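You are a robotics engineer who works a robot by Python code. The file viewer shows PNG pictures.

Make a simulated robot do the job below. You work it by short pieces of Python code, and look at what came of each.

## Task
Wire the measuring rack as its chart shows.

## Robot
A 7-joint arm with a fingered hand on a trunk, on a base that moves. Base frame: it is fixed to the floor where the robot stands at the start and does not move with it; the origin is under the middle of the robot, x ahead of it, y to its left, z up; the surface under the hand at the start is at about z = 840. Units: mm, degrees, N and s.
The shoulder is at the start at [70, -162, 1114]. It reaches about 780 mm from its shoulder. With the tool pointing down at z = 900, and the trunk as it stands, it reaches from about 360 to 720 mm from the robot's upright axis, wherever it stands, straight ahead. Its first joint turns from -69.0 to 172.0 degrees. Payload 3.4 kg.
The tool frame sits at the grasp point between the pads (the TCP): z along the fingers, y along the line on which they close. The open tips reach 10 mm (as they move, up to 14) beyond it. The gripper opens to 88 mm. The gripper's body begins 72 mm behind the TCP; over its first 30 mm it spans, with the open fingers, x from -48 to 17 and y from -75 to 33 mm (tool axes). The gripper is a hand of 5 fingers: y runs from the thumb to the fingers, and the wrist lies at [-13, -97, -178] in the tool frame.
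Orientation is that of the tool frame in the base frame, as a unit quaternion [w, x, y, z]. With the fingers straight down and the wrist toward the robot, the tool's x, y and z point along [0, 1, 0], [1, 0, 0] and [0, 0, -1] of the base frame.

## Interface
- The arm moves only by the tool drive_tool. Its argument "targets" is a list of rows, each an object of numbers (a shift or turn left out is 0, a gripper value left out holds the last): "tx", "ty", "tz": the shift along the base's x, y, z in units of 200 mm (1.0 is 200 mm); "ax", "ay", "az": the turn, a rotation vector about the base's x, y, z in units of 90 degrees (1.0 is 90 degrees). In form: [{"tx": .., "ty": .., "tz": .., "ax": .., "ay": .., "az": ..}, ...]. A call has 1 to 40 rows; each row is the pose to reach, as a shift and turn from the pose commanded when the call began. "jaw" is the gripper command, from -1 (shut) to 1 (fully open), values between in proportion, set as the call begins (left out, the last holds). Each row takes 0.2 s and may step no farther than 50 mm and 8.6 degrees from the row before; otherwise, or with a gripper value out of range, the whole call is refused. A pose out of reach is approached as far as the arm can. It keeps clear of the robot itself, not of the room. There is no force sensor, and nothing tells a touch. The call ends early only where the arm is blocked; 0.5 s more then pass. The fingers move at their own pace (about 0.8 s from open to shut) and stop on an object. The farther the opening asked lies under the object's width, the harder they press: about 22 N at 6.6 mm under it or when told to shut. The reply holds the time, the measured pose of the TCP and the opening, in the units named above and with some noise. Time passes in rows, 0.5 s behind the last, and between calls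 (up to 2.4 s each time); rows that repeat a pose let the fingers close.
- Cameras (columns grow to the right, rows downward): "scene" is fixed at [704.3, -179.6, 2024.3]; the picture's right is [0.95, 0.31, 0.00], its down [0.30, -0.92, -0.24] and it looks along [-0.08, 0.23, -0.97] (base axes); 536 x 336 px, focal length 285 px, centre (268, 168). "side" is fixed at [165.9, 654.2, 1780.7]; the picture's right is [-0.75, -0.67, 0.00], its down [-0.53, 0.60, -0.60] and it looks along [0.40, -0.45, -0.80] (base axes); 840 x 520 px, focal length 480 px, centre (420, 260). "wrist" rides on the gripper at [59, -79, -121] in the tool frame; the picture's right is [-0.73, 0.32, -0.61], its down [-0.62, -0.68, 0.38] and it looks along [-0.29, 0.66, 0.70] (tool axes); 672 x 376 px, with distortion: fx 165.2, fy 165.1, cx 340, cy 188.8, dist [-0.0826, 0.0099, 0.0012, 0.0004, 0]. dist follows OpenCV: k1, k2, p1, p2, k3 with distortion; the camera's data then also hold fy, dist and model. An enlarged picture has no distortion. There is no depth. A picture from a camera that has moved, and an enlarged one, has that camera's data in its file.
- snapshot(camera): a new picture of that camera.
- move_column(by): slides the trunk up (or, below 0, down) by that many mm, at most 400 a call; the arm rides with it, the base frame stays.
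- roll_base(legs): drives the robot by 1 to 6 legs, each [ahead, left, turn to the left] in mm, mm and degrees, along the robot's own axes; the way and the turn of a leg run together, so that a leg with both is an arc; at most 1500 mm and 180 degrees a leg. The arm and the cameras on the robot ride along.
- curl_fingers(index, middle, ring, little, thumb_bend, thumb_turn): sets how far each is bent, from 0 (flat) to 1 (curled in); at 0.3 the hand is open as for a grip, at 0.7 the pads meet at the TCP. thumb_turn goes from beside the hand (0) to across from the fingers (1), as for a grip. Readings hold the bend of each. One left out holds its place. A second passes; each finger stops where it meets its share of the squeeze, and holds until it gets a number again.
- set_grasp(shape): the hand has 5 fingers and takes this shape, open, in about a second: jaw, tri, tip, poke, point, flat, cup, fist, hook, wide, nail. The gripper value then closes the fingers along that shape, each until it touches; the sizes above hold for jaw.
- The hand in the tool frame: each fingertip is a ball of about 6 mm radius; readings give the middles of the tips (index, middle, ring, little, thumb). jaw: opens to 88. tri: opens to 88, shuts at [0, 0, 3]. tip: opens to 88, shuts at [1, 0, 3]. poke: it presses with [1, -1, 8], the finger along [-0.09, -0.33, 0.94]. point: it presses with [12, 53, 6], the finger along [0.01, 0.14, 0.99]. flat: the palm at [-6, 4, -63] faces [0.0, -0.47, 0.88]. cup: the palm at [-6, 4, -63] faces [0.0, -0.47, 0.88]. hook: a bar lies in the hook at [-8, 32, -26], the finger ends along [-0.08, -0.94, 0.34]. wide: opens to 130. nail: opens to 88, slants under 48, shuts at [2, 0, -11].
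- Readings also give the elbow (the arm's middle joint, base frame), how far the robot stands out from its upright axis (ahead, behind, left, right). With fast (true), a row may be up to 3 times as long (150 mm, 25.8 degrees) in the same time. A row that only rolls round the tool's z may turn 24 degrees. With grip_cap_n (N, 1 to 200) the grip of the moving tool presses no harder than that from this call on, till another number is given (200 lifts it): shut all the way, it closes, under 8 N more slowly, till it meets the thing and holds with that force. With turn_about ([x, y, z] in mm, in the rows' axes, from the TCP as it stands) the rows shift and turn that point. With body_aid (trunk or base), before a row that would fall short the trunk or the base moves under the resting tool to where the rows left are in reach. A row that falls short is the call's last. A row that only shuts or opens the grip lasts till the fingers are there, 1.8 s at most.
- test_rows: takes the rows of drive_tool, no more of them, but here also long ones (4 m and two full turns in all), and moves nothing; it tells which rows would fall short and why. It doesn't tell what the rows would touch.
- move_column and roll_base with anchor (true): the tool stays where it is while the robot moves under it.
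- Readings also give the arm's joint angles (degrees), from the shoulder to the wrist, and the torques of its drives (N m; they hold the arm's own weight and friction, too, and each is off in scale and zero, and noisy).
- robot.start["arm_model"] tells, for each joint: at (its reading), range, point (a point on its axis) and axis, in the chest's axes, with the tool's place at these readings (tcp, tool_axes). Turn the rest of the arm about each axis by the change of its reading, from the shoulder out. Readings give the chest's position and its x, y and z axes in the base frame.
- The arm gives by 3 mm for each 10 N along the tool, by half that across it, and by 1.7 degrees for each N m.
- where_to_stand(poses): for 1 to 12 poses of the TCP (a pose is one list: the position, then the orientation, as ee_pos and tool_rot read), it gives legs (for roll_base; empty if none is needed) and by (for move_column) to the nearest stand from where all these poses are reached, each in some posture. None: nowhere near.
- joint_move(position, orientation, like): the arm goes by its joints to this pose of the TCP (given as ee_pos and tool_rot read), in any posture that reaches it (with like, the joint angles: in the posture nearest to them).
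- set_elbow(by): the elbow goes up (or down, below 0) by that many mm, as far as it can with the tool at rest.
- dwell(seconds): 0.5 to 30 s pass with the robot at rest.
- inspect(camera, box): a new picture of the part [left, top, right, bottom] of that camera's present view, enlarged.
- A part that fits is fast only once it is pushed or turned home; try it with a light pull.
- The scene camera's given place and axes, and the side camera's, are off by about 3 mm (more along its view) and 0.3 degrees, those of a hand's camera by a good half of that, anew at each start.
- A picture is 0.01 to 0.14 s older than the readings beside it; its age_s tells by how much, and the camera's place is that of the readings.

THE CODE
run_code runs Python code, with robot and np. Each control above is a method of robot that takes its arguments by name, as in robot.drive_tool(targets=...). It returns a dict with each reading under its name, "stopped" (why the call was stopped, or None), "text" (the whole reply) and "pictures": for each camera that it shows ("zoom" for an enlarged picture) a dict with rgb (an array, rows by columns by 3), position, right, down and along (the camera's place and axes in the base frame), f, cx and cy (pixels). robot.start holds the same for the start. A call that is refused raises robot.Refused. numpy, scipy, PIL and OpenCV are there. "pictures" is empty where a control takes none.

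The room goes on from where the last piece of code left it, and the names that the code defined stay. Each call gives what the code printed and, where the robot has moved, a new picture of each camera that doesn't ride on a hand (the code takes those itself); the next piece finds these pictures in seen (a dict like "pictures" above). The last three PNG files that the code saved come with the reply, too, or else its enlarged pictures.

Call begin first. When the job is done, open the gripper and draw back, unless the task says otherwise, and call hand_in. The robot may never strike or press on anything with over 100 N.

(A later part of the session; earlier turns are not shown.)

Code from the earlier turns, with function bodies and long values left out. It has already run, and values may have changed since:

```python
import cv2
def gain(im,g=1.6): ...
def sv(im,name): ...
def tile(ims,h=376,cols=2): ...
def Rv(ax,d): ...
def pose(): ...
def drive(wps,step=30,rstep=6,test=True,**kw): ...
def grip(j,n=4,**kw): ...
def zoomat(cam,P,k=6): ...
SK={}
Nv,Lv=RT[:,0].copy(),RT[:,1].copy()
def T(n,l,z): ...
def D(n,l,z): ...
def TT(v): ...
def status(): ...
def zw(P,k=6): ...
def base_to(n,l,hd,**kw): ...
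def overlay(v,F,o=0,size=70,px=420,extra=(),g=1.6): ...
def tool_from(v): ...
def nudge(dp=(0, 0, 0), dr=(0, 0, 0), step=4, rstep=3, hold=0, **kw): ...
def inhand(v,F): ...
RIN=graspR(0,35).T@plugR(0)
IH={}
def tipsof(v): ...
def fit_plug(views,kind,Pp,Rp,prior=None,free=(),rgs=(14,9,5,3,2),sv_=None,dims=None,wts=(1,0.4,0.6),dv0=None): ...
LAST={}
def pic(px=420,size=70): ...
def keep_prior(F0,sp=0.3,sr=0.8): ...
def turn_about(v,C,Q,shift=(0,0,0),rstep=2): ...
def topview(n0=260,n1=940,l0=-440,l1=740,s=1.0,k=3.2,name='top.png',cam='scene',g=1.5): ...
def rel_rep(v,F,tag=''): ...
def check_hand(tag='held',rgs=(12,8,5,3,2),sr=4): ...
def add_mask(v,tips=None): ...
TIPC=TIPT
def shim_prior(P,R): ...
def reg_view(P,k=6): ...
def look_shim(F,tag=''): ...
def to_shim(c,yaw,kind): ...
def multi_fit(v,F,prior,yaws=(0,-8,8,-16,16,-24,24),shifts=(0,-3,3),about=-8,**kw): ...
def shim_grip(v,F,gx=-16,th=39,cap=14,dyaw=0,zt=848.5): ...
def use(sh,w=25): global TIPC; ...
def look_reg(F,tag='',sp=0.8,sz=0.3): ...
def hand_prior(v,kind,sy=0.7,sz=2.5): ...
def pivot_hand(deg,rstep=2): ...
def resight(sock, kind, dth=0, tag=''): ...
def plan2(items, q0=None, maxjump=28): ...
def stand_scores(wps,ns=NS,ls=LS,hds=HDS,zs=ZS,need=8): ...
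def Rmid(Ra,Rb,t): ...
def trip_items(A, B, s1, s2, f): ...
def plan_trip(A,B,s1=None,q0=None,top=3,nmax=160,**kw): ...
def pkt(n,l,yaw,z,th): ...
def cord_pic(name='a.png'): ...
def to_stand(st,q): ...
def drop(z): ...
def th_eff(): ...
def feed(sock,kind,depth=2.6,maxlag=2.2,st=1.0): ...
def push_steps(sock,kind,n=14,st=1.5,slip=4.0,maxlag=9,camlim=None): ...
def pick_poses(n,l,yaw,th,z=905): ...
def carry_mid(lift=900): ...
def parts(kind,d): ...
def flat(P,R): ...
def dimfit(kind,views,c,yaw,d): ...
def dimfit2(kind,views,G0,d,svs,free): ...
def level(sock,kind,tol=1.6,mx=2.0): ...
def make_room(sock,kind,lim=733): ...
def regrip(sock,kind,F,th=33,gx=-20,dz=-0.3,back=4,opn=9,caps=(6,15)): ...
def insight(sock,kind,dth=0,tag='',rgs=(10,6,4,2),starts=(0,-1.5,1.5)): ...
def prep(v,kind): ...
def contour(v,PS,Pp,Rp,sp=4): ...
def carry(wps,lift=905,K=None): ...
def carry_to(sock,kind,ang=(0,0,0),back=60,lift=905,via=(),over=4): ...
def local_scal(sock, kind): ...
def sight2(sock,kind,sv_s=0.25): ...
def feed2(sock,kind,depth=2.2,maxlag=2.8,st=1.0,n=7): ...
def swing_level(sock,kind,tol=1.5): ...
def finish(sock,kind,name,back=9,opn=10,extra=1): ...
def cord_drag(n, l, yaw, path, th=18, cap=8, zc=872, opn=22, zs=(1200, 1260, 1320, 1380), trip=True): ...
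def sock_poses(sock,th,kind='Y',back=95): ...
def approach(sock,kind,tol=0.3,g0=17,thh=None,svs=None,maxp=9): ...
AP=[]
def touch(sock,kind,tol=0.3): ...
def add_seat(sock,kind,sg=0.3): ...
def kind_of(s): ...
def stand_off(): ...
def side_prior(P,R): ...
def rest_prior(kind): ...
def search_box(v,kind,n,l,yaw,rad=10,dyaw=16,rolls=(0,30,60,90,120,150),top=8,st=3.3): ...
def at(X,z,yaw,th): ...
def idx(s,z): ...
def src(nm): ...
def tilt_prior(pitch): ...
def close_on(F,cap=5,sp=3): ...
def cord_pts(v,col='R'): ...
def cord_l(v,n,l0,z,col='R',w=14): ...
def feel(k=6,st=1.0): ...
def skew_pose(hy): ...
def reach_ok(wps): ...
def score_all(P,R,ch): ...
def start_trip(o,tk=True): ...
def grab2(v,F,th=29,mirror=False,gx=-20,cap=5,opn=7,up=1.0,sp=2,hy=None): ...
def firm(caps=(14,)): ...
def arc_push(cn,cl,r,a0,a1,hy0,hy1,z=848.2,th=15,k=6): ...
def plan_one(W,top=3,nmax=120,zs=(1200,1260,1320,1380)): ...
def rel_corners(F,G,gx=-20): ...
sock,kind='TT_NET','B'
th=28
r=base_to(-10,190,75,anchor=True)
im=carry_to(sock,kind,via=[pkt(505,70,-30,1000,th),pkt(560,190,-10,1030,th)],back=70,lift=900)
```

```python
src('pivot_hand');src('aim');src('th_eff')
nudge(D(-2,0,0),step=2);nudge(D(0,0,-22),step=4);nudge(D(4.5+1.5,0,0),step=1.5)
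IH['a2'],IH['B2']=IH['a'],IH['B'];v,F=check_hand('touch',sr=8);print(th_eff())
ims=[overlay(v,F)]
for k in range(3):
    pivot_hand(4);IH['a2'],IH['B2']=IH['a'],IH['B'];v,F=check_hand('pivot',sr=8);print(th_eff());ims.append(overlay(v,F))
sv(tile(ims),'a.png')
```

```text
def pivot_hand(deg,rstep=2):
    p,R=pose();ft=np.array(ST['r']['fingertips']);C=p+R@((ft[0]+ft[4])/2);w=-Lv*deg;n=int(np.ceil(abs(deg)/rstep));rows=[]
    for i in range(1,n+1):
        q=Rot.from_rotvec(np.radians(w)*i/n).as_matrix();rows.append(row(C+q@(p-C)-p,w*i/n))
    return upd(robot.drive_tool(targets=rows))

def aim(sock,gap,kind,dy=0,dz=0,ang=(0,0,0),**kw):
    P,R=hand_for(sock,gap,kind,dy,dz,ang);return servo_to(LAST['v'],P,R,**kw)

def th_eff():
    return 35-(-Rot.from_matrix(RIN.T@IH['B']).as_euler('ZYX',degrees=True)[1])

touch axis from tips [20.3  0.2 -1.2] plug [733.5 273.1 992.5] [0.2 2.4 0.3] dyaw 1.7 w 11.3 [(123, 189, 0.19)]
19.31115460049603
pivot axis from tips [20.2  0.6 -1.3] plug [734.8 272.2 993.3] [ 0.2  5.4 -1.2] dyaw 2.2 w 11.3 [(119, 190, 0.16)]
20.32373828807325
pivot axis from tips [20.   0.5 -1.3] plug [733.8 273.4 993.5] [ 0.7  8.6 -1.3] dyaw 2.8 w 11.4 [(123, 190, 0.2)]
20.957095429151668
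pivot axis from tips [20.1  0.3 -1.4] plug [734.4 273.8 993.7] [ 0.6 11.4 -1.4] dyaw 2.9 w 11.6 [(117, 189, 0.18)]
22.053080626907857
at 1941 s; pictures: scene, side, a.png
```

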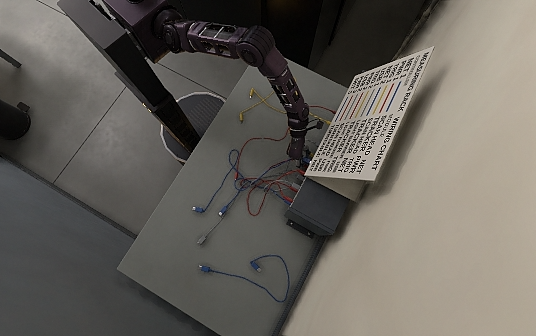

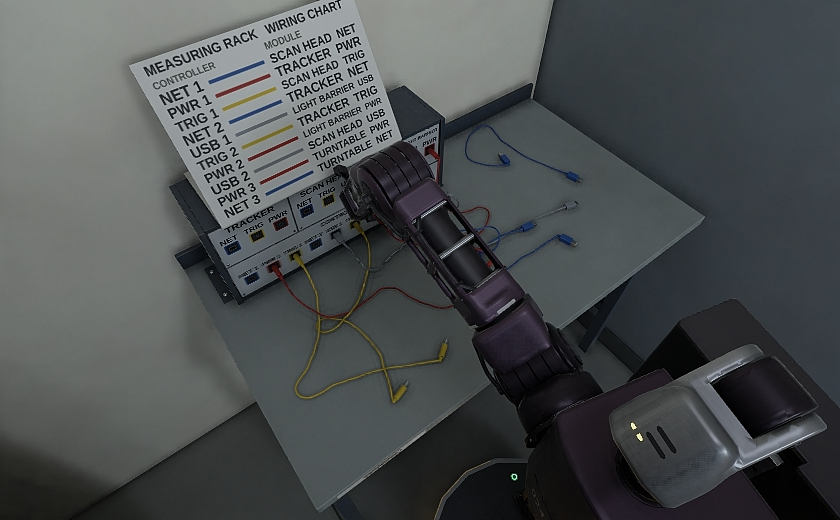

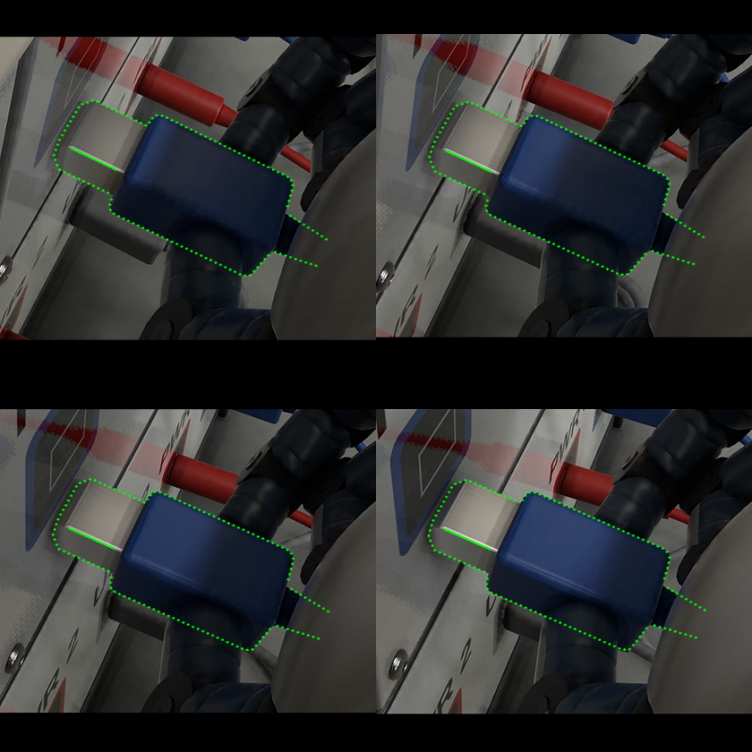

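```python
nudge(D(2.5,0,0),step=1);ims=[]
for k in range(4):
    nudge(D(0,0,2.2),step=1);IH['a2'],IH['B2']=IH['a'],IH['B'];v,F=check_hand('raise',sr=8);print(th_eff());ims.append(overlay(v,F))
    if th_eff()>30: break
sv(tile(ims),'a.png')
```

```text
raise axis from tips [19.4  0.3 -1.1] plug [734.4 273.7 998.6] [ 2.6 17.6  2.1] dyaw 4.9 w 10.7 [(116, 187, 0.19)]
16.23509093054058
raise axis from tips [19.6  0.5 -0.7] plug [ 734.5  273.8 1001.8] [ 0.7 20.3  3.5] dyaw 3.0 w 10.7 [(111, 186, 0.18)]
13.407557830837664
raise axis from tips [19.8  0.7 -0.5] plug [ 734.8  273.3 1003.7] [-0.5 18.3  3.8] dyaw 1.8 w 10.7 [(101, 189, 0.19)]
15.573755620472976
raise axis from tips [20.   0.6 -1.2] plug [ 735.1  271.6 1007.9] [ -4.2  24.8 -18.3] dyaw -2.1 w 10.8 [(36, 180, 0.87)]
9.21336381006115
at 1946 s; pictures: scene, side, a.png
```

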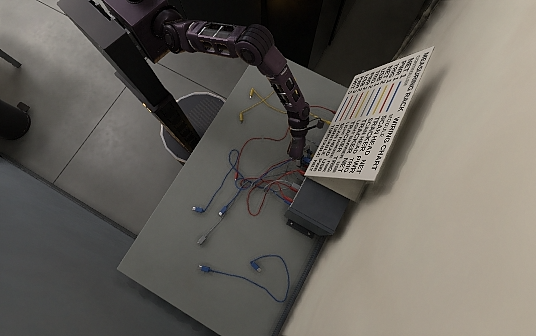

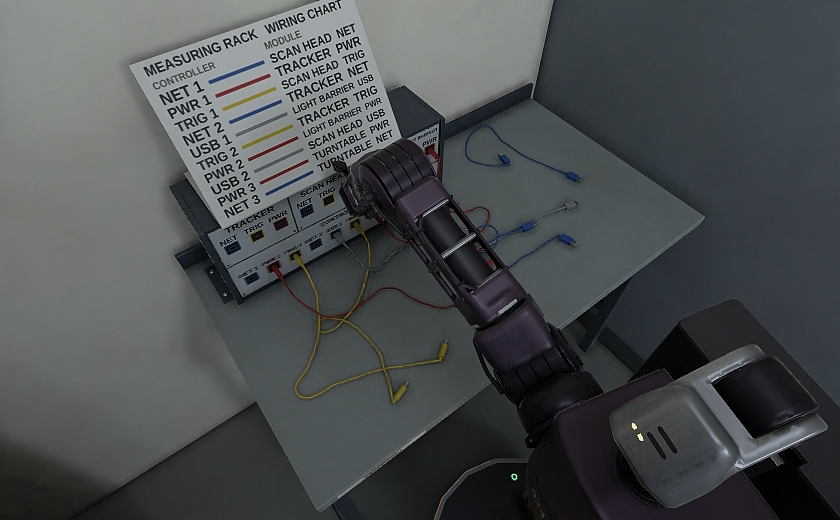

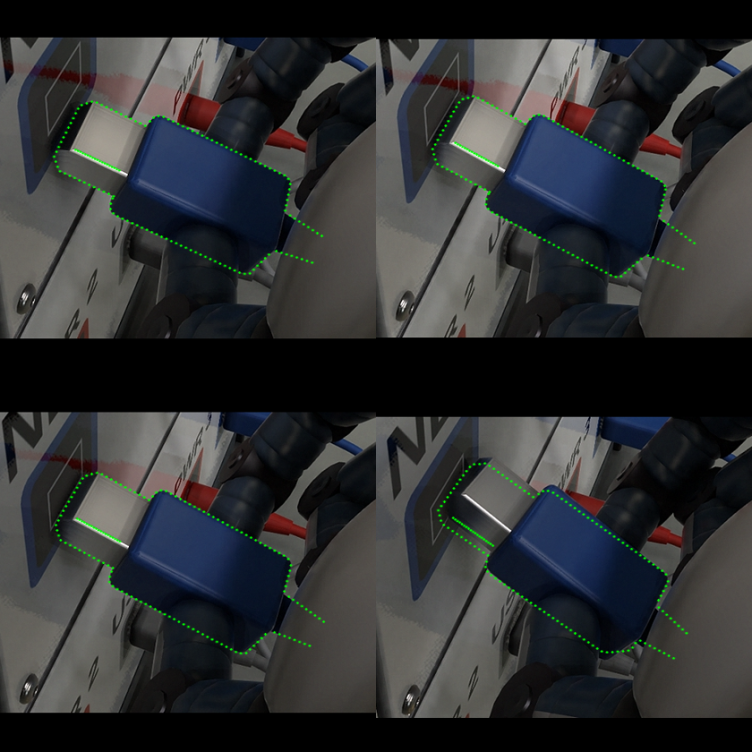

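```python
nudge(D(-8,0,0),step=2);nudge(D(-60,0,0),step=12)
def refit_hand(pits=(0,15,30,45)):
    kind=IH['kind'];p,R=pose();v=add_mask(zw(p+R@TIPC+R@IH['B'][:,0]*8,6));p,R=tool_from(v);res=[]
    for pt in pits:
        B=RIN@Rv([0,1,0],-pt);a=TIPC+B[:,0]*20
        res.append(fit_plug([v],kind,p+R@a,R@B,prior=keep_prior(dict(P=p+R@a,R=R@B),1.5,15),rgs=(16,12,8,5,3,2)))
    F=max(res,key=lambda G:G['info'][0][0]);rel_rep(v,F,'refit');IH['a'],IH['B']=inhand(v,F);IH['a2'],IH['B2']=IH['a'],IH['B'];LAST.update(v=v,F=F);return v,F
v,F=refit_hand();print(th_eff());ims=[overlay(v,F,extra=tipsof(v))]
W=[pkt(560,250,0,960,32),pkt(545,245,0,870,32),pkt(545,245,0,847,32)];print(reach_ok(W))
sv(tile(ims+[gain(zoomat('scene',T(560,220,850),4)['rgb'],1.6)]),'a.png')
```

```text
refit axis from tips [19.5  0.4 -0.8] plug [ 667.5  270.8 1007.7] [-4.6 20.2  6.5] dyaw -2.3 w 11.1 [(120, 189, 0.12)]
13.860302188232886
True
at 1949 s; pictures: scene, side, a.png
```

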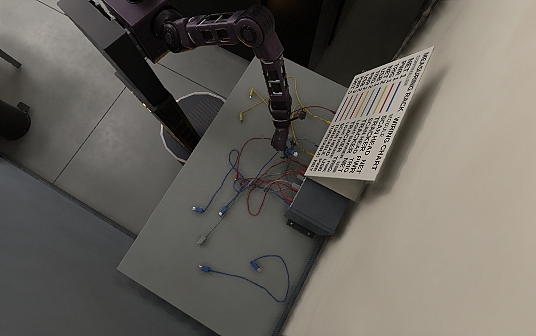

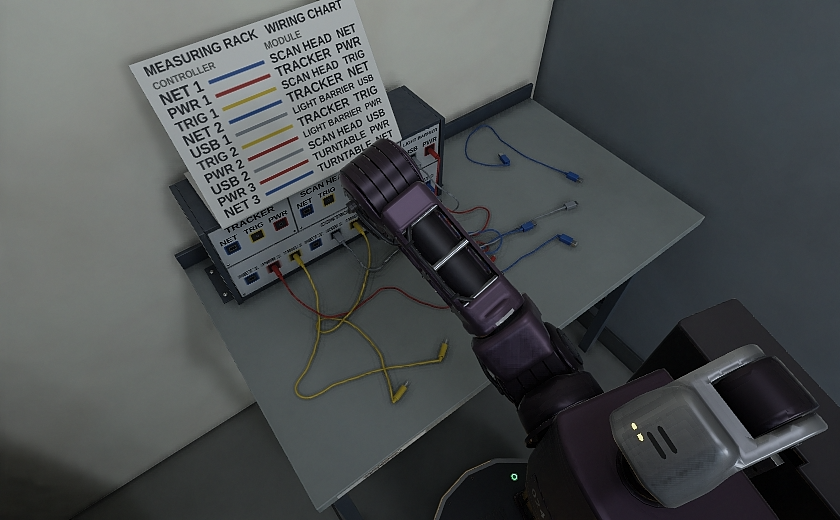

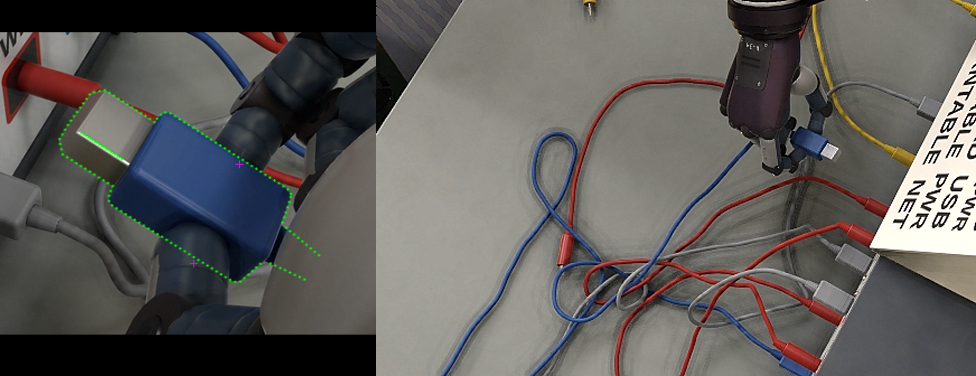

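```python
drive([pkt(580,275,10,960,33),pkt(560,275,15,872,33),pkt(560,275,15,855,33)],step=14,rstep=4)
ims=[]
for z in (850,847.5):
    drive([pkt(560,275,15,z,33)],step=1.5);v,F=refit_hand((0,10,20));print(th_eff());ims.append(overlay(v,F,extra=tipsof(v)))
feel(0);sv(tile(ims),'a.png')
```

```text
refit axis from tips [19.   0.1 -1.2] plug [578.1 280.4 853.3] [15.3 10.7  3.6] dyaw -0.1 w 11.3 [(115, 189, 0.13)]
22.588699641102313
refit axis from tips [19.4  0.8  0.1] plug [578.4 280.2 847. ] [13.7 -0.7  1.4] dyaw -1.0 w 11.5 [(112, 193, 0.18)]
33.963888241051635
0 [560.8 274.5 847.1] [1.7, 9.8, -10.4] [2.1, -15.9, -11.3] [1.05, 11.97, 0.46, 0.82]
at 1955 s; pictures: scene, side, a.png
```

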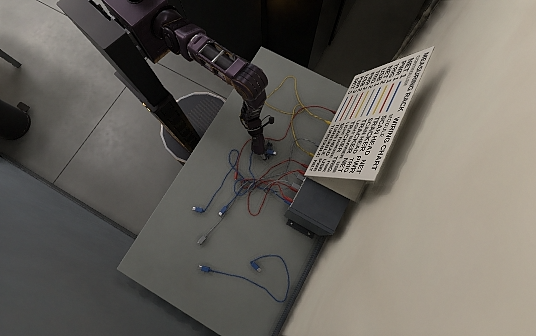

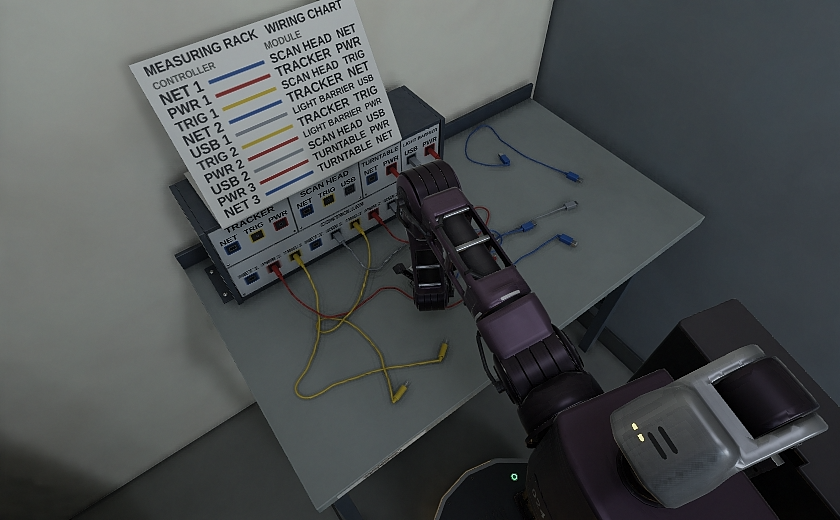

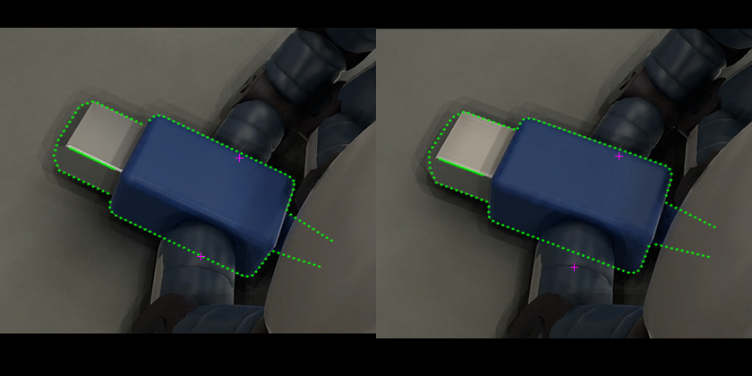

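```python
grip(-1,n=4,grip_cap_n=2);grip(-1,n=4,grip_cap_n=8);firm((19,));print(th_eff())
im=carry_to(sock,kind,via=[pkt(565,275,10,930,33),pkt(600,275,0,1020,33)],back=60,lift=870);print(th_eff())
approach(sock,kind,thh=30,tol=0.25,maxp=2.5)
sv(tile(AP+pic(px=400)),'a.png');status()
```

```text
cap19 axis from tips [19.5  0.8 -0.6] plug [578.4 280.6 845.9] [15.2 -1.7  0.8] dyaw 0.5 w 10.9 [(105, 193, 0.11)]
35.00423167712559
carried axis from tips [18.7  0.3 -1.5] plug [ 674.7  273.9 1022. ] [2.7 7.2 0.7] dyaw 3.0 w 10.7 [(115, 191, 0.13)]
27.623411010385734
tip [-18.32  -1.06   1.07] ang [-0.2  4.5  0.7] | hand [18.8  1.2  1.5] w 10.7 | reg (33, 0.23) fit [(114, 191, 0.16), (76, 154, 0.4)] ds [-0.3 -0.4 -0.2]
tip [-16.15  -0.69   0.64] ang [-0.8  4.  -0.2] | hand [19.   0.8  2. ] w 10.7 | reg (29, 0.16) fit [(113, 189, 0.17), (75, 154, 0.28)] ds [-0.7 -0.1 -0.1]
tip [-17.68   0.26   0.66] ang [-0.1  2.7  0.2] | hand [19.   0.7  2. ] w 10.6 | reg (30, 0.18) fit [(115, 189, 0.16), (78, 155, 0.25)] ds [-0.1  0.  -0.1]
 tip [-3.28 -0.52 -0.48] ang [-0.1  2.9  0.5] | hand [19.   0.7  2. ] [ 1.8 11.3  2.9] w 10.6 | reg (17, 0.21) fit [(112, 189, 0.17)]
 tip [-2.95  0.31 -0.  ] ang [-0.1  3.1  0.5] | hand [19.   0.7  2. ] [ 1.8 11.4  2.9] w 10.6 | reg (16, 0.18) fit [(112, 189, 0.17)]
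 tip [-2.75 -0.34  0.36] ang [-0.1  3.1  0.4] | hand [18.9  0.7  2. ] [ 1.8 11.4  2.8] w 10.6 | reg (17, 0.2) fit [(112, 189, 0.15)]
 tip [-2.75 -0.39  0.35] ang [-0.2  3.1  0.5] | hand [18.9  0.7  2.1] [ 1.7 11.4  2.9] w 10.6 | reg (17, 0.24) fit [(112, 189, 0.16)]
cam n 718.6 th_eff 23.6
t 1969.9 tcp [ 716.2  271.6 1003.4] grip 10.6 q [-27, 124, -65, 80, -69, 38, -23] base [-22. 363.  75.] chest 1202 elbow [ 435.  396. 1333.]
at 1970 s; pictures: scene, side, a.png
```

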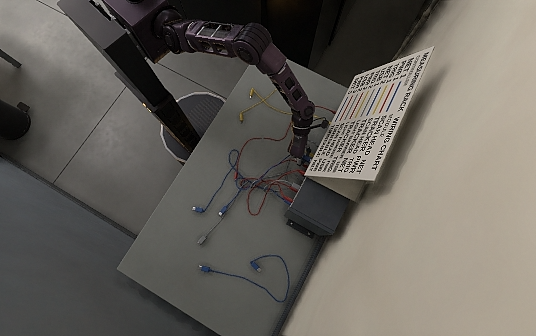

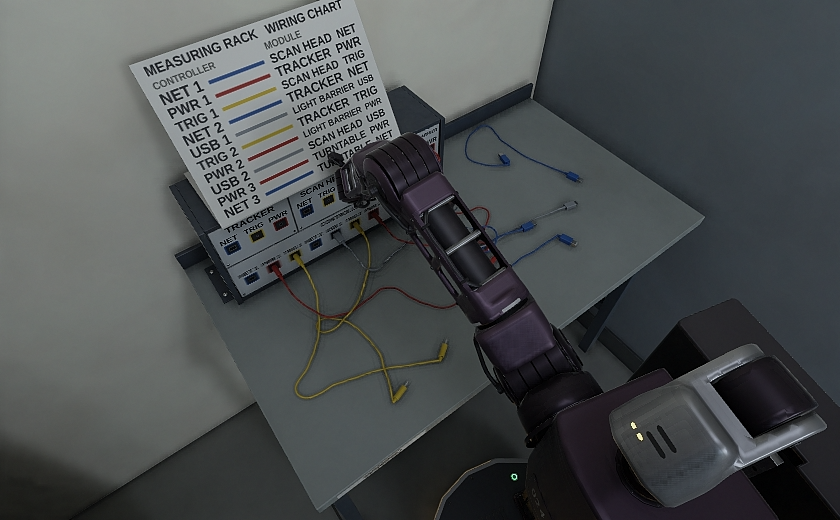

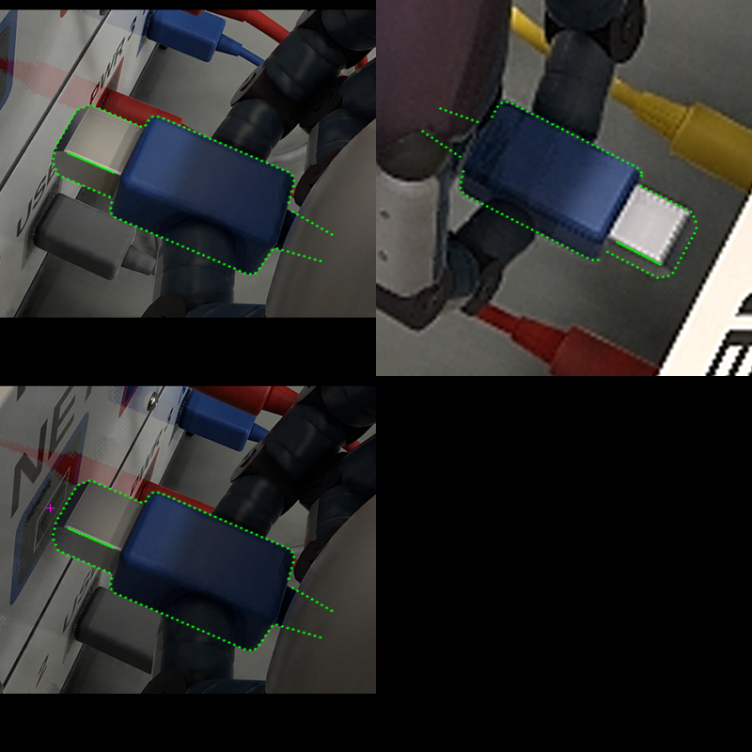

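```python
touch(sock,kind);ims=feed2(sock,kind,depth=3.5,maxlag=3.0,st=1.2)
sv(tile(ims[-3:]+pic(px=400)),'a.png')
```

```text
tip [-1.5   0.3  -0.06] ang [-0.1  3.1  0.4] | hand [18.9  0.8  2.2] [ 1.8 11.6  2.9] w 10.6 | reg (10, 0.14) fit [(98, 189, 0.14)]
cmd -0.3 tip [-0.   0.6 -0.7] ang [1.3 3.9 0.2] | hand [18.8  1.2  2.4] [ 3.1 12.4  2.5] w 10.6 | reg 8 fit (93, 189, 0.13) cam 722
cmd 0.9 tip [ 0.6  1.1 -0.6] ang [1.6 3.  0.1] | hand [18.6  1.3  1.9] [ 3.5 11.4  2.3] w 10.7 | reg 11 fit (89, 190, 0.11) cam 722
cmd 2.1 tip [ 1.6  0.5 -0.1] ang [0.9 4.8 0.2] | hand [18.4  0.8  2.3] [ 2.7 13.3  2.5] w 10.7 | reg 8 fit (77, 189, 0.14) cam 724
cmd 3.3 tip [ 2.6  0.4 -0. ] ang [4.7 2.2 1.9] | hand [19.5  1.6  2.7] [ 6.8 10.9  3.6] w 10.0 | reg 8 fit (83, 188, 0.11) cam 724
cmd 4.5 tip [2.8 0.1 0.1] ang [0.  4.4 0.6] | hand [18.2  0.3  2.2] [ 1.5 13.   3.2] w 10.0 | reg 0 fit (75, 188, 0.15) cam 725
cmd 5.7 tip [ 3.5 -0.6  0.3] ang [1.2 4.2 0.3] | hand [18.1  0.6  2.4] [ 2.9 12.8  2.6] w 10.0 | reg 0 fit (70, 188, 0.09) cam 726
cmd 6.9 tip [ 5.2  0.5 -0.3] ang [1.3 4.3 0.5] | hand [18.2  0.5  2.3] [ 2.8 12.9  2.8] w 10.0 | reg 0 fit (61, 188, 0.14) cam 727
at 1977 s; pictures: scene, side, a.png
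```

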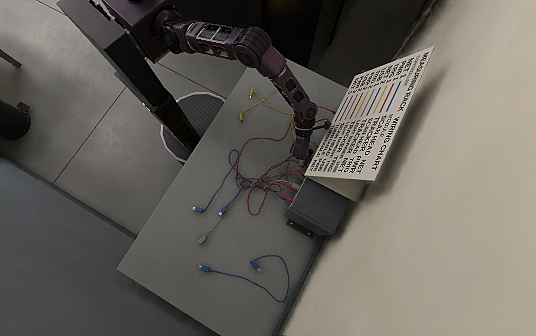

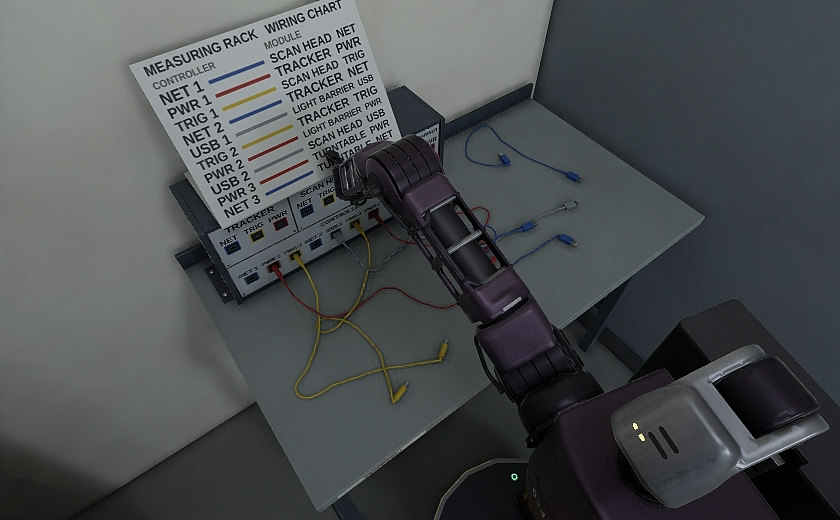

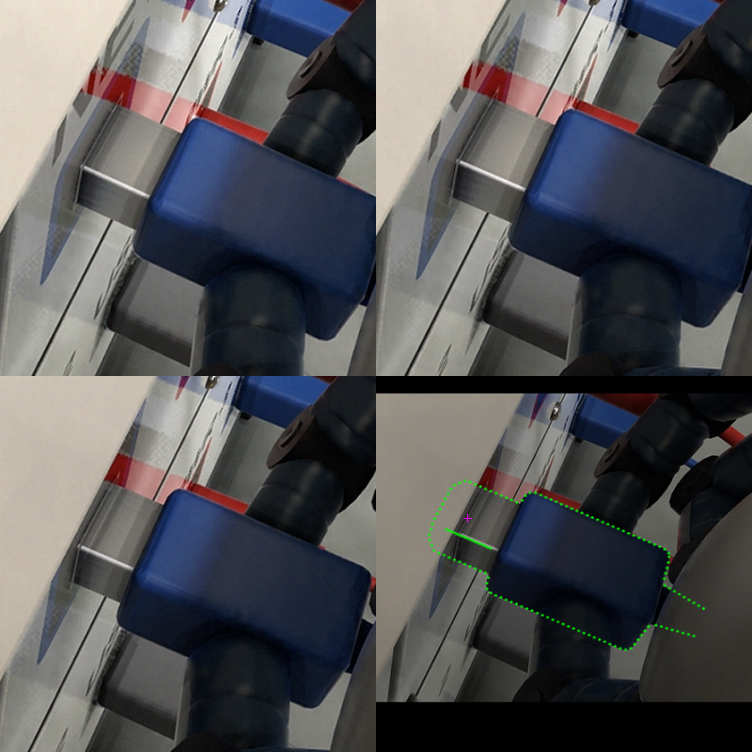

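```python
ims=level(sock,kind);make_room(sock,kind,lim=727);ims+=level(sock,kind)
sv(tile(ims[-3:]+pic(px=400)),'a.png')
```

```text
level tip [5.4 0.4 0.2] ang [-2.7  2.6  1.1] | hand [18.4 -0.6  1.2] [-1.3 10.9  4.2] w 9.7 | reg 0 fit (50, 188, 0.11) cam 727
level tip [ 6.5 -1.   0.4] ang [-3.3 -0.   4.1] | hand [18.7 -0.2  0.9] [-1.8  8.4  7.2] w 9.2 | reg 0 fit (50, 192, 0.21) cam 728
level tip [ 6.4 -1.1  0.3] ang [-3.1 -0.5  4.5] | hand [18.7 -0.2  0.7] [-1.5  8.   7.6] w 9.2 | reg 0 fit (46, 192, 0.19) cam 728
level tip [ 6.2 -1.1  0.1] ang [-1.9 -0.4  4.3] | hand [18.6  0.5  0.9] [-0.4  8.   7.3] w 9.2 | reg 0 fit (49, 191, 0.13) cam 728
pivot tip [ 6.8 -0.2  0. ] ang [-1.4 -1.1  4.2] | hand [18.9  0.9 -0.2] [0.7 4.3 6.8] w 9.1 | reg 10 fit (49, 193, 0.21) cam 722
pivot tip [ 6.8 -0.1  0.1] ang [ 0.1 -0.8  4.2] | hand [19.   1.3 -0.9] [2.2 2.5 6.8] w 9.1 | reg 15 fit (49, 193, 0.15) cam 717
at 1981 s; pictures: scene, side, a.png
```

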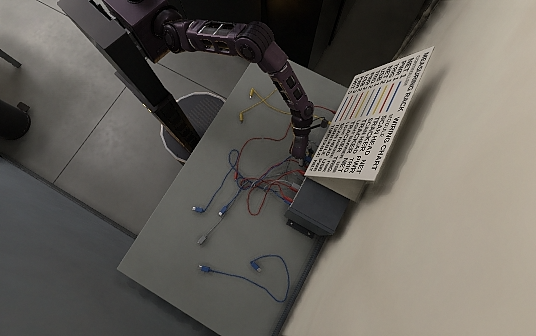

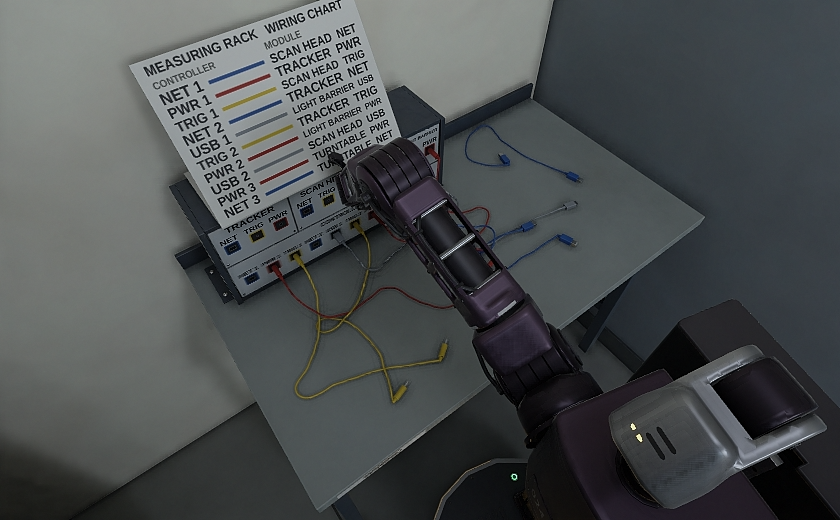

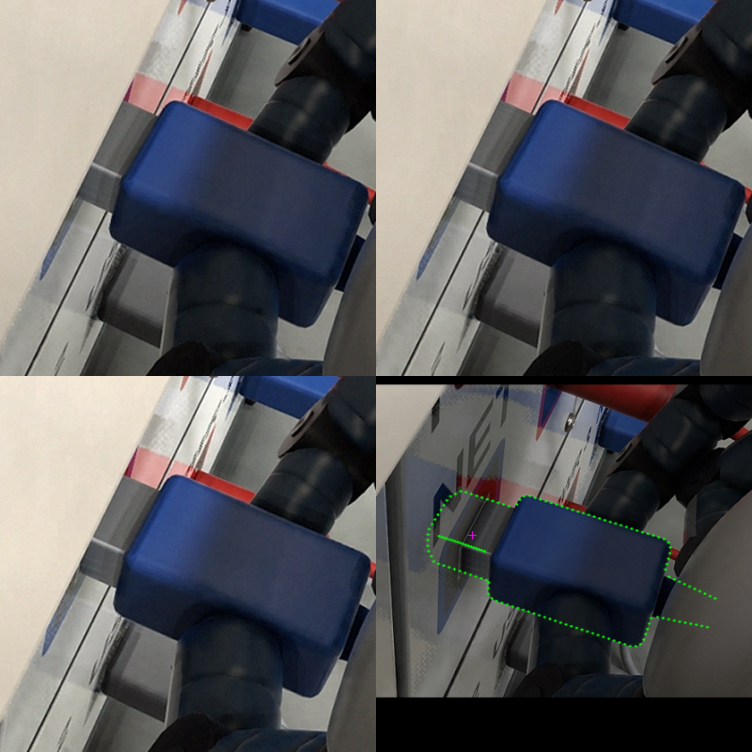

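```python
turn_about(LAST['v'],TT(SK[sock]),Rv(Nv,-3));insight(sock,kind,tag='roll')
ims=push_steps(sock,kind,st=1.8,maxlag=10,camlim=741)
sv(tile(ims[-3:]+pic(px=400)),'a.png')
```

```text
roll tip [ 6.8 -0.1 -0. ] ang [-0.2 -0.8  1.5] | hand [18.9  1.  -0.8] [1.8 2.7 7.2] w 9.1 | reg 14 fit (50, 192, 0.12) cam 718
+1.8 tip [ 6.9  0.  -0. ] ang [ 1.3 -0.4  1.8] | hand [18.3  1.4 -1. ] [3.3 3.2 7.4] w 9.2 | reg 15 fit (48, 192, 0.1) cam 718
+3.6 tip [ 6.9  0.2 -0. ] ang [ 2.2 -0.5  2.3] | hand [17.7  1.8 -1. ] [4.3 3.2 7.9] w 9.3 | reg 15 fit (47, 193, 0.11) cam 719
+5.4 tip [ 7.2  0.2 -0.1] ang [ 3.3 -0.3  2.5] | hand [17.2  1.8 -1.3] [5.4 3.5 8.1] w 9.8 | reg 14 fit (42, 192, 0.13) cam 720
+7.2 tip [7.4 0.4 0. ] ang [ 4.2 -0.3  2.8] | hand [16.3  1.9 -1.4] [6.3 3.6 8.2] w 10.0 | reg 12 fit (39, 191, 0.1) cam 721
+9.0 tip [8.3 0.4 0.1] ang [3.4 0.6 2.9] | hand [16.1  1.9 -0.7] [5.4 4.6 8.4] w 10.1 | reg 9 fit (34, 192, 0.13) cam 722
+10.8 tip [8.8 0.4 0.1] ang [2.7 0.2 3. ] | hand [13.8  1.5 -1.1] [4.7 3.9 8.6] w 10.1 | reg 6 fit (22, 192, 0.05) cam 725
at 1987 s; pictures: scene, side, a.png
```

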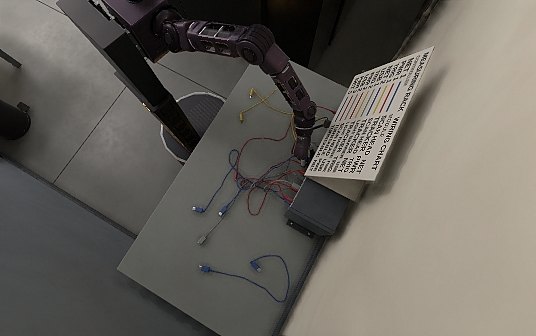

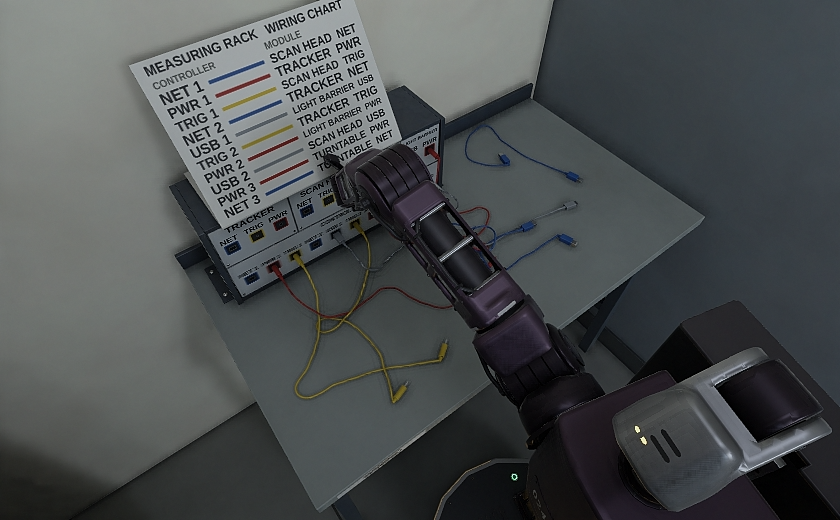

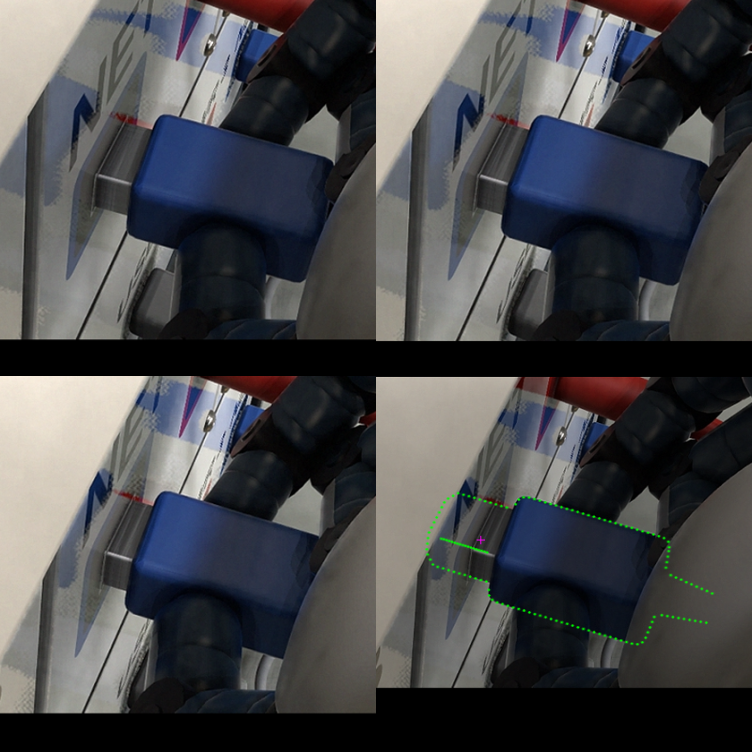

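```python
Fs=dict(LAST['F'])
ims=regrip(sock,kind,Fs,th=34,gx=-22,dz=-0.5,back=6,opn=8,caps=(6,22))
swing_level(sock,kind,tol=1.2)
ims2=push_steps(sock,kind,st=2,maxlag=11,camlim=741)
sv(tile(ims[:1]+ims2[-2:]+pic(px=400)),'a.png')
```

```text
TT_NET: gap 4.42 ang [2.5 2.  4.2] reg (8, 0.08) fit [(49, 191, 0.11)]
TT_NET: gap 4.34 ang [2.6 3.9 1.7] reg (24, 0.15) fit [(73, 190, 0.11)]
TT_NET: gap 4.31 ang [1.8 5.9 2. ] reg (29, 0.12) fit [(69, 192, 0.13)]
open axis from tips [22.5  1.5 -0.9] plug [ 743.7  273.9 1013.5] [1.8 5.9 2. ] dyaw -1.2 w 25.2 [(69, 192, 0.13)]
TT_NET: gap 4.44 ang [2.4 5.8 2.5] reg (29, 0.14) fit [(61, 192, 0.17)]
regrip tip [8.5 0.2 0.4] ang [1.8 4.8 2.6] | hand [22.7  0.   1.3] [-0.9  1.9  0.9] w 9.6 | reg 28 fit (62, 191, 0.15) cam 696
swing tip [8.4 0.2 0. ] ang [1.3 1.6 0.6] | hand [22.   0.3  2.2] [0.4 3.3 1.2] w 8.9 | reg 22 fit (66, 191, 0.14) cam 708
swing tip [8.4 0.2 0.1] ang [0.  1.1 0.6] | hand [22.1  0.1  2.4] [0.4 4.5 1.9] w 8.8 | reg 23 fit (62, 191, 0.16) cam 714
+2.0 tip [8.3 0.2 0.1] ang [0.9 1.  1. ] | hand [21.7  0.3  2.3] [1.3 4.5 2.2] w 8.8 | reg 22 fit (65, 193, 0.15) cam 714
+4.0 tip [ 8.4  0.1 -0. ] ang [1.9 0.9 0.8] | hand [21.2  0.6  2.2] [2.4 4.5 2. ] w 8.8 | reg 17 fit (65, 194, 0.13) cam 715
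+6.0 tip [8.6 0.3 0.2] ang [3.3 1.6 0.8] | hand [20.1  0.6  2.1] [3.8 5.1 1.9] w 8.8 | reg 17 fit (57, 191, 0.15) cam 716
+8.0 tip [ 9.4 -0.1  0.5] ang [3.5 0.6 0.8] | hand [19.3  0.7  1.7] [4.1 4.  1.8] w 8.8 | reg 11 fit (50, 191, 0.11) cam 718
+10.0 tip [12.1  0.3 -0.1] ang [ 2.  -0.1  0.7] | hand [19.6  0.4  1.9] [2.5 3.3 2. ] w 8.5 | reg 12 fit (41, 193, 0.09) cam 720
+12.0 tip [12.7  0.5  0.2] ang [2.3 0.5 0.7] | hand [19.4  0.4  2. ] [2.9 3.9 1.9] w 8.5 | reg 10 fit (35, 193, 0.08) cam 721
at 2003 s; pictures: scene, side, a.png
```

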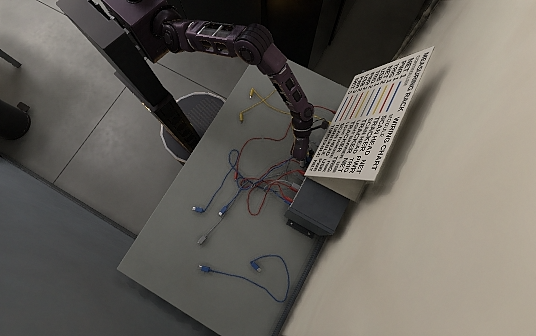

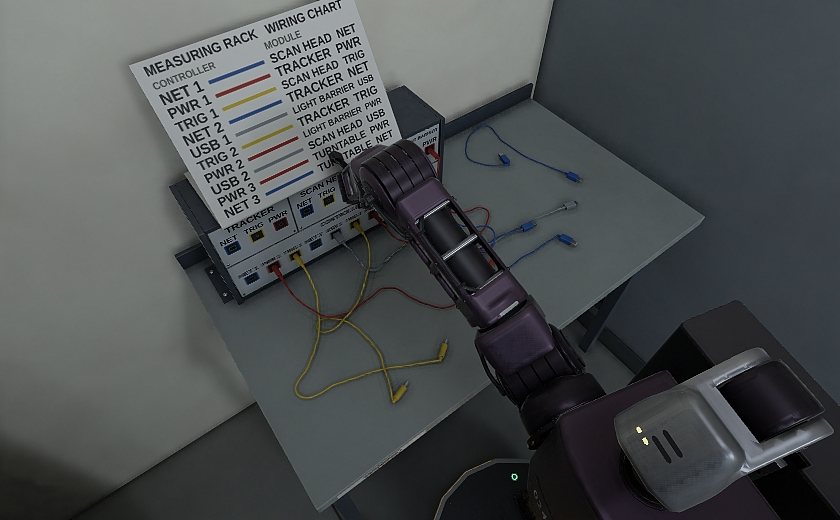

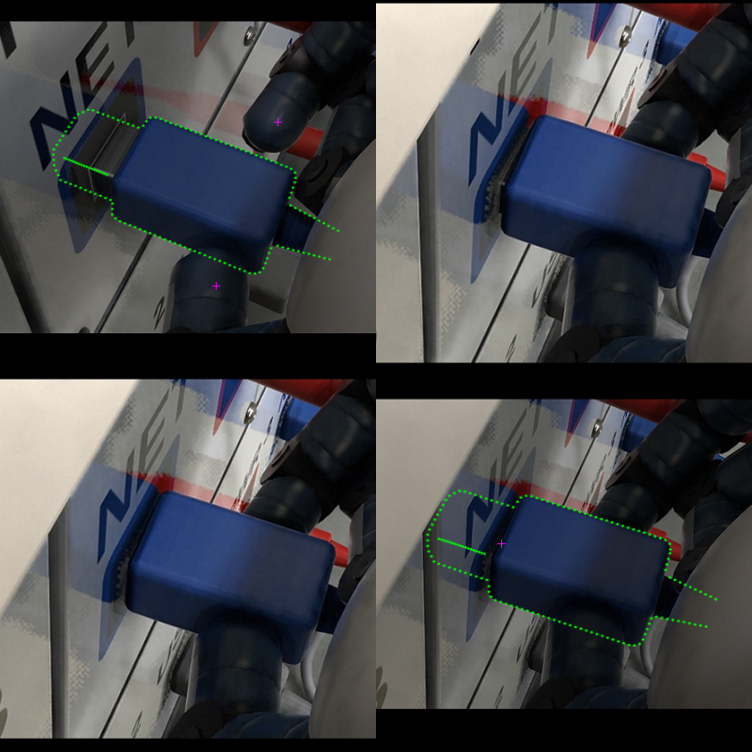

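```python
im=finish(sock,kind,'B2',back=13,extra=1.5,opn=9);sv(tile(im),'a.png')
stand_off();topview(300,800,-300,700,s=0.85,k=4.5,name='b.png')
```

```text
pull tip [12.6  0.2  0.4] ang [-1.   1.2  1. ] | hand [22.1 -0.8  2.4] [-0.7  4.5  2.5] w 7.9 | reg 16 fit (51, 191, 0.11) cam 718
TT_NET: gap 0.69 ang [ 1.3  2.  -0.8] reg (33, 0.16) fit [(99, 194, 0.09)]
at 2017 s; pictures: scene, side, a.png, b.png
```

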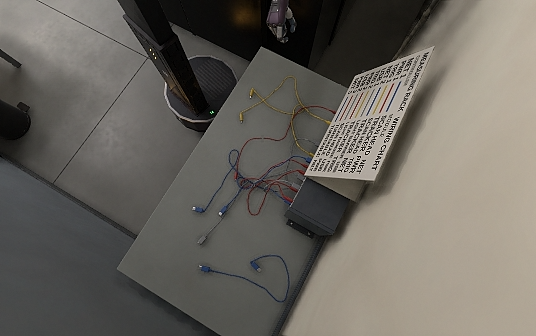

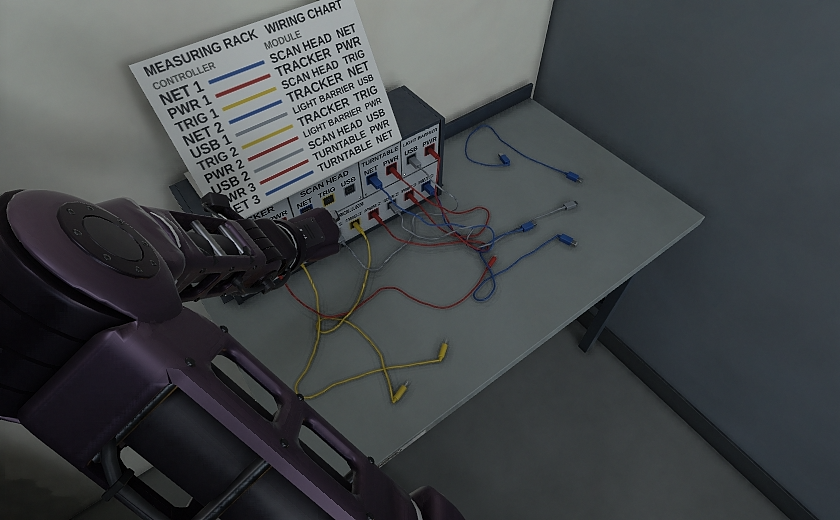

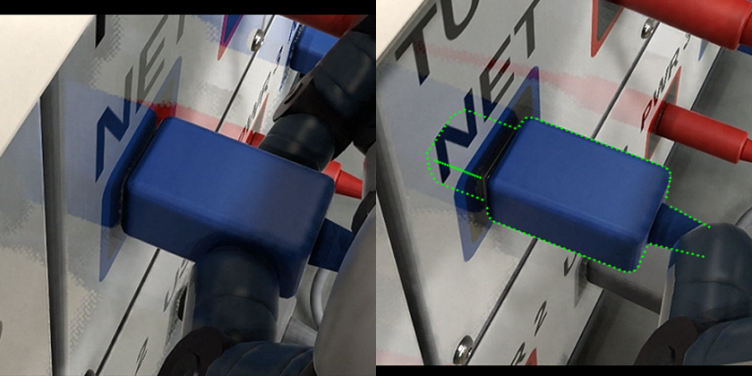

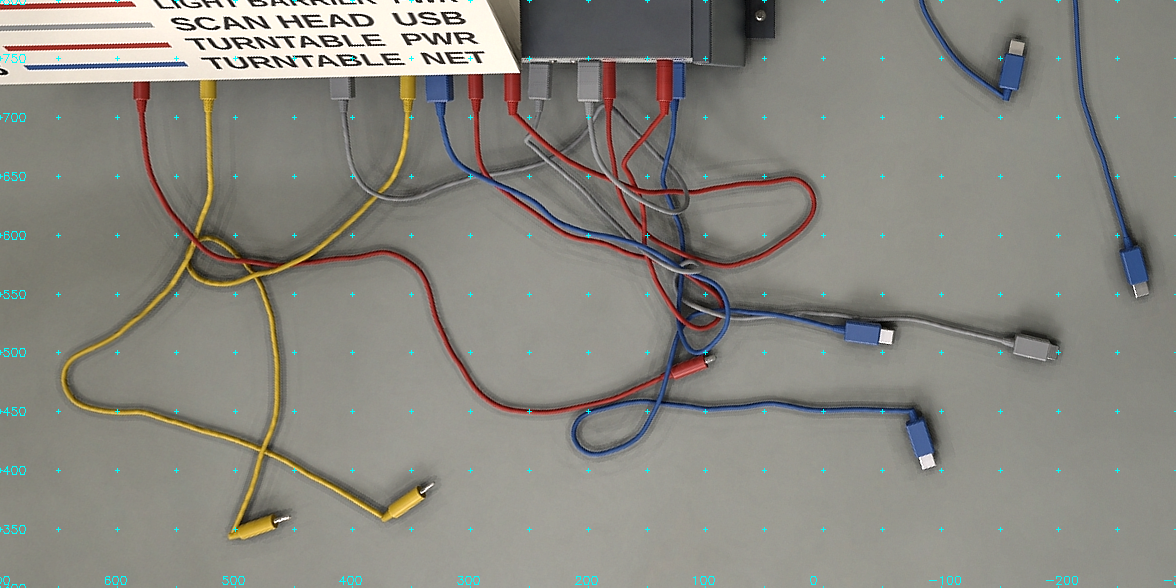

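```python
base_to(-330,560,75)
a=zoomat('scene',T(535,105,850),6);b=zoomat('side',T(535,105,850),6)
def up2(im,c,w,h,k): 
    H,W=im.shape[:2];x0=int(np.clip(c[0]-w/2,0,W-w));y0=int(np.clip(c[1]-h/2,0,H-h));return cv2.resize(im[y0:y0+h,x0:x0+w],None,fx=k,fy=k,interpolation=cv2.INTER_CUBIC)
sv(up2(gain(a['rgb'],1.7),(268,168),300,240,3),'a.png');sv(up2(gain(b['rgb'],1.8),(420,260),420,340,2.3),'b.png')
```

```text
at 2019 s; pictures: scene, side, a.png, b.png
```

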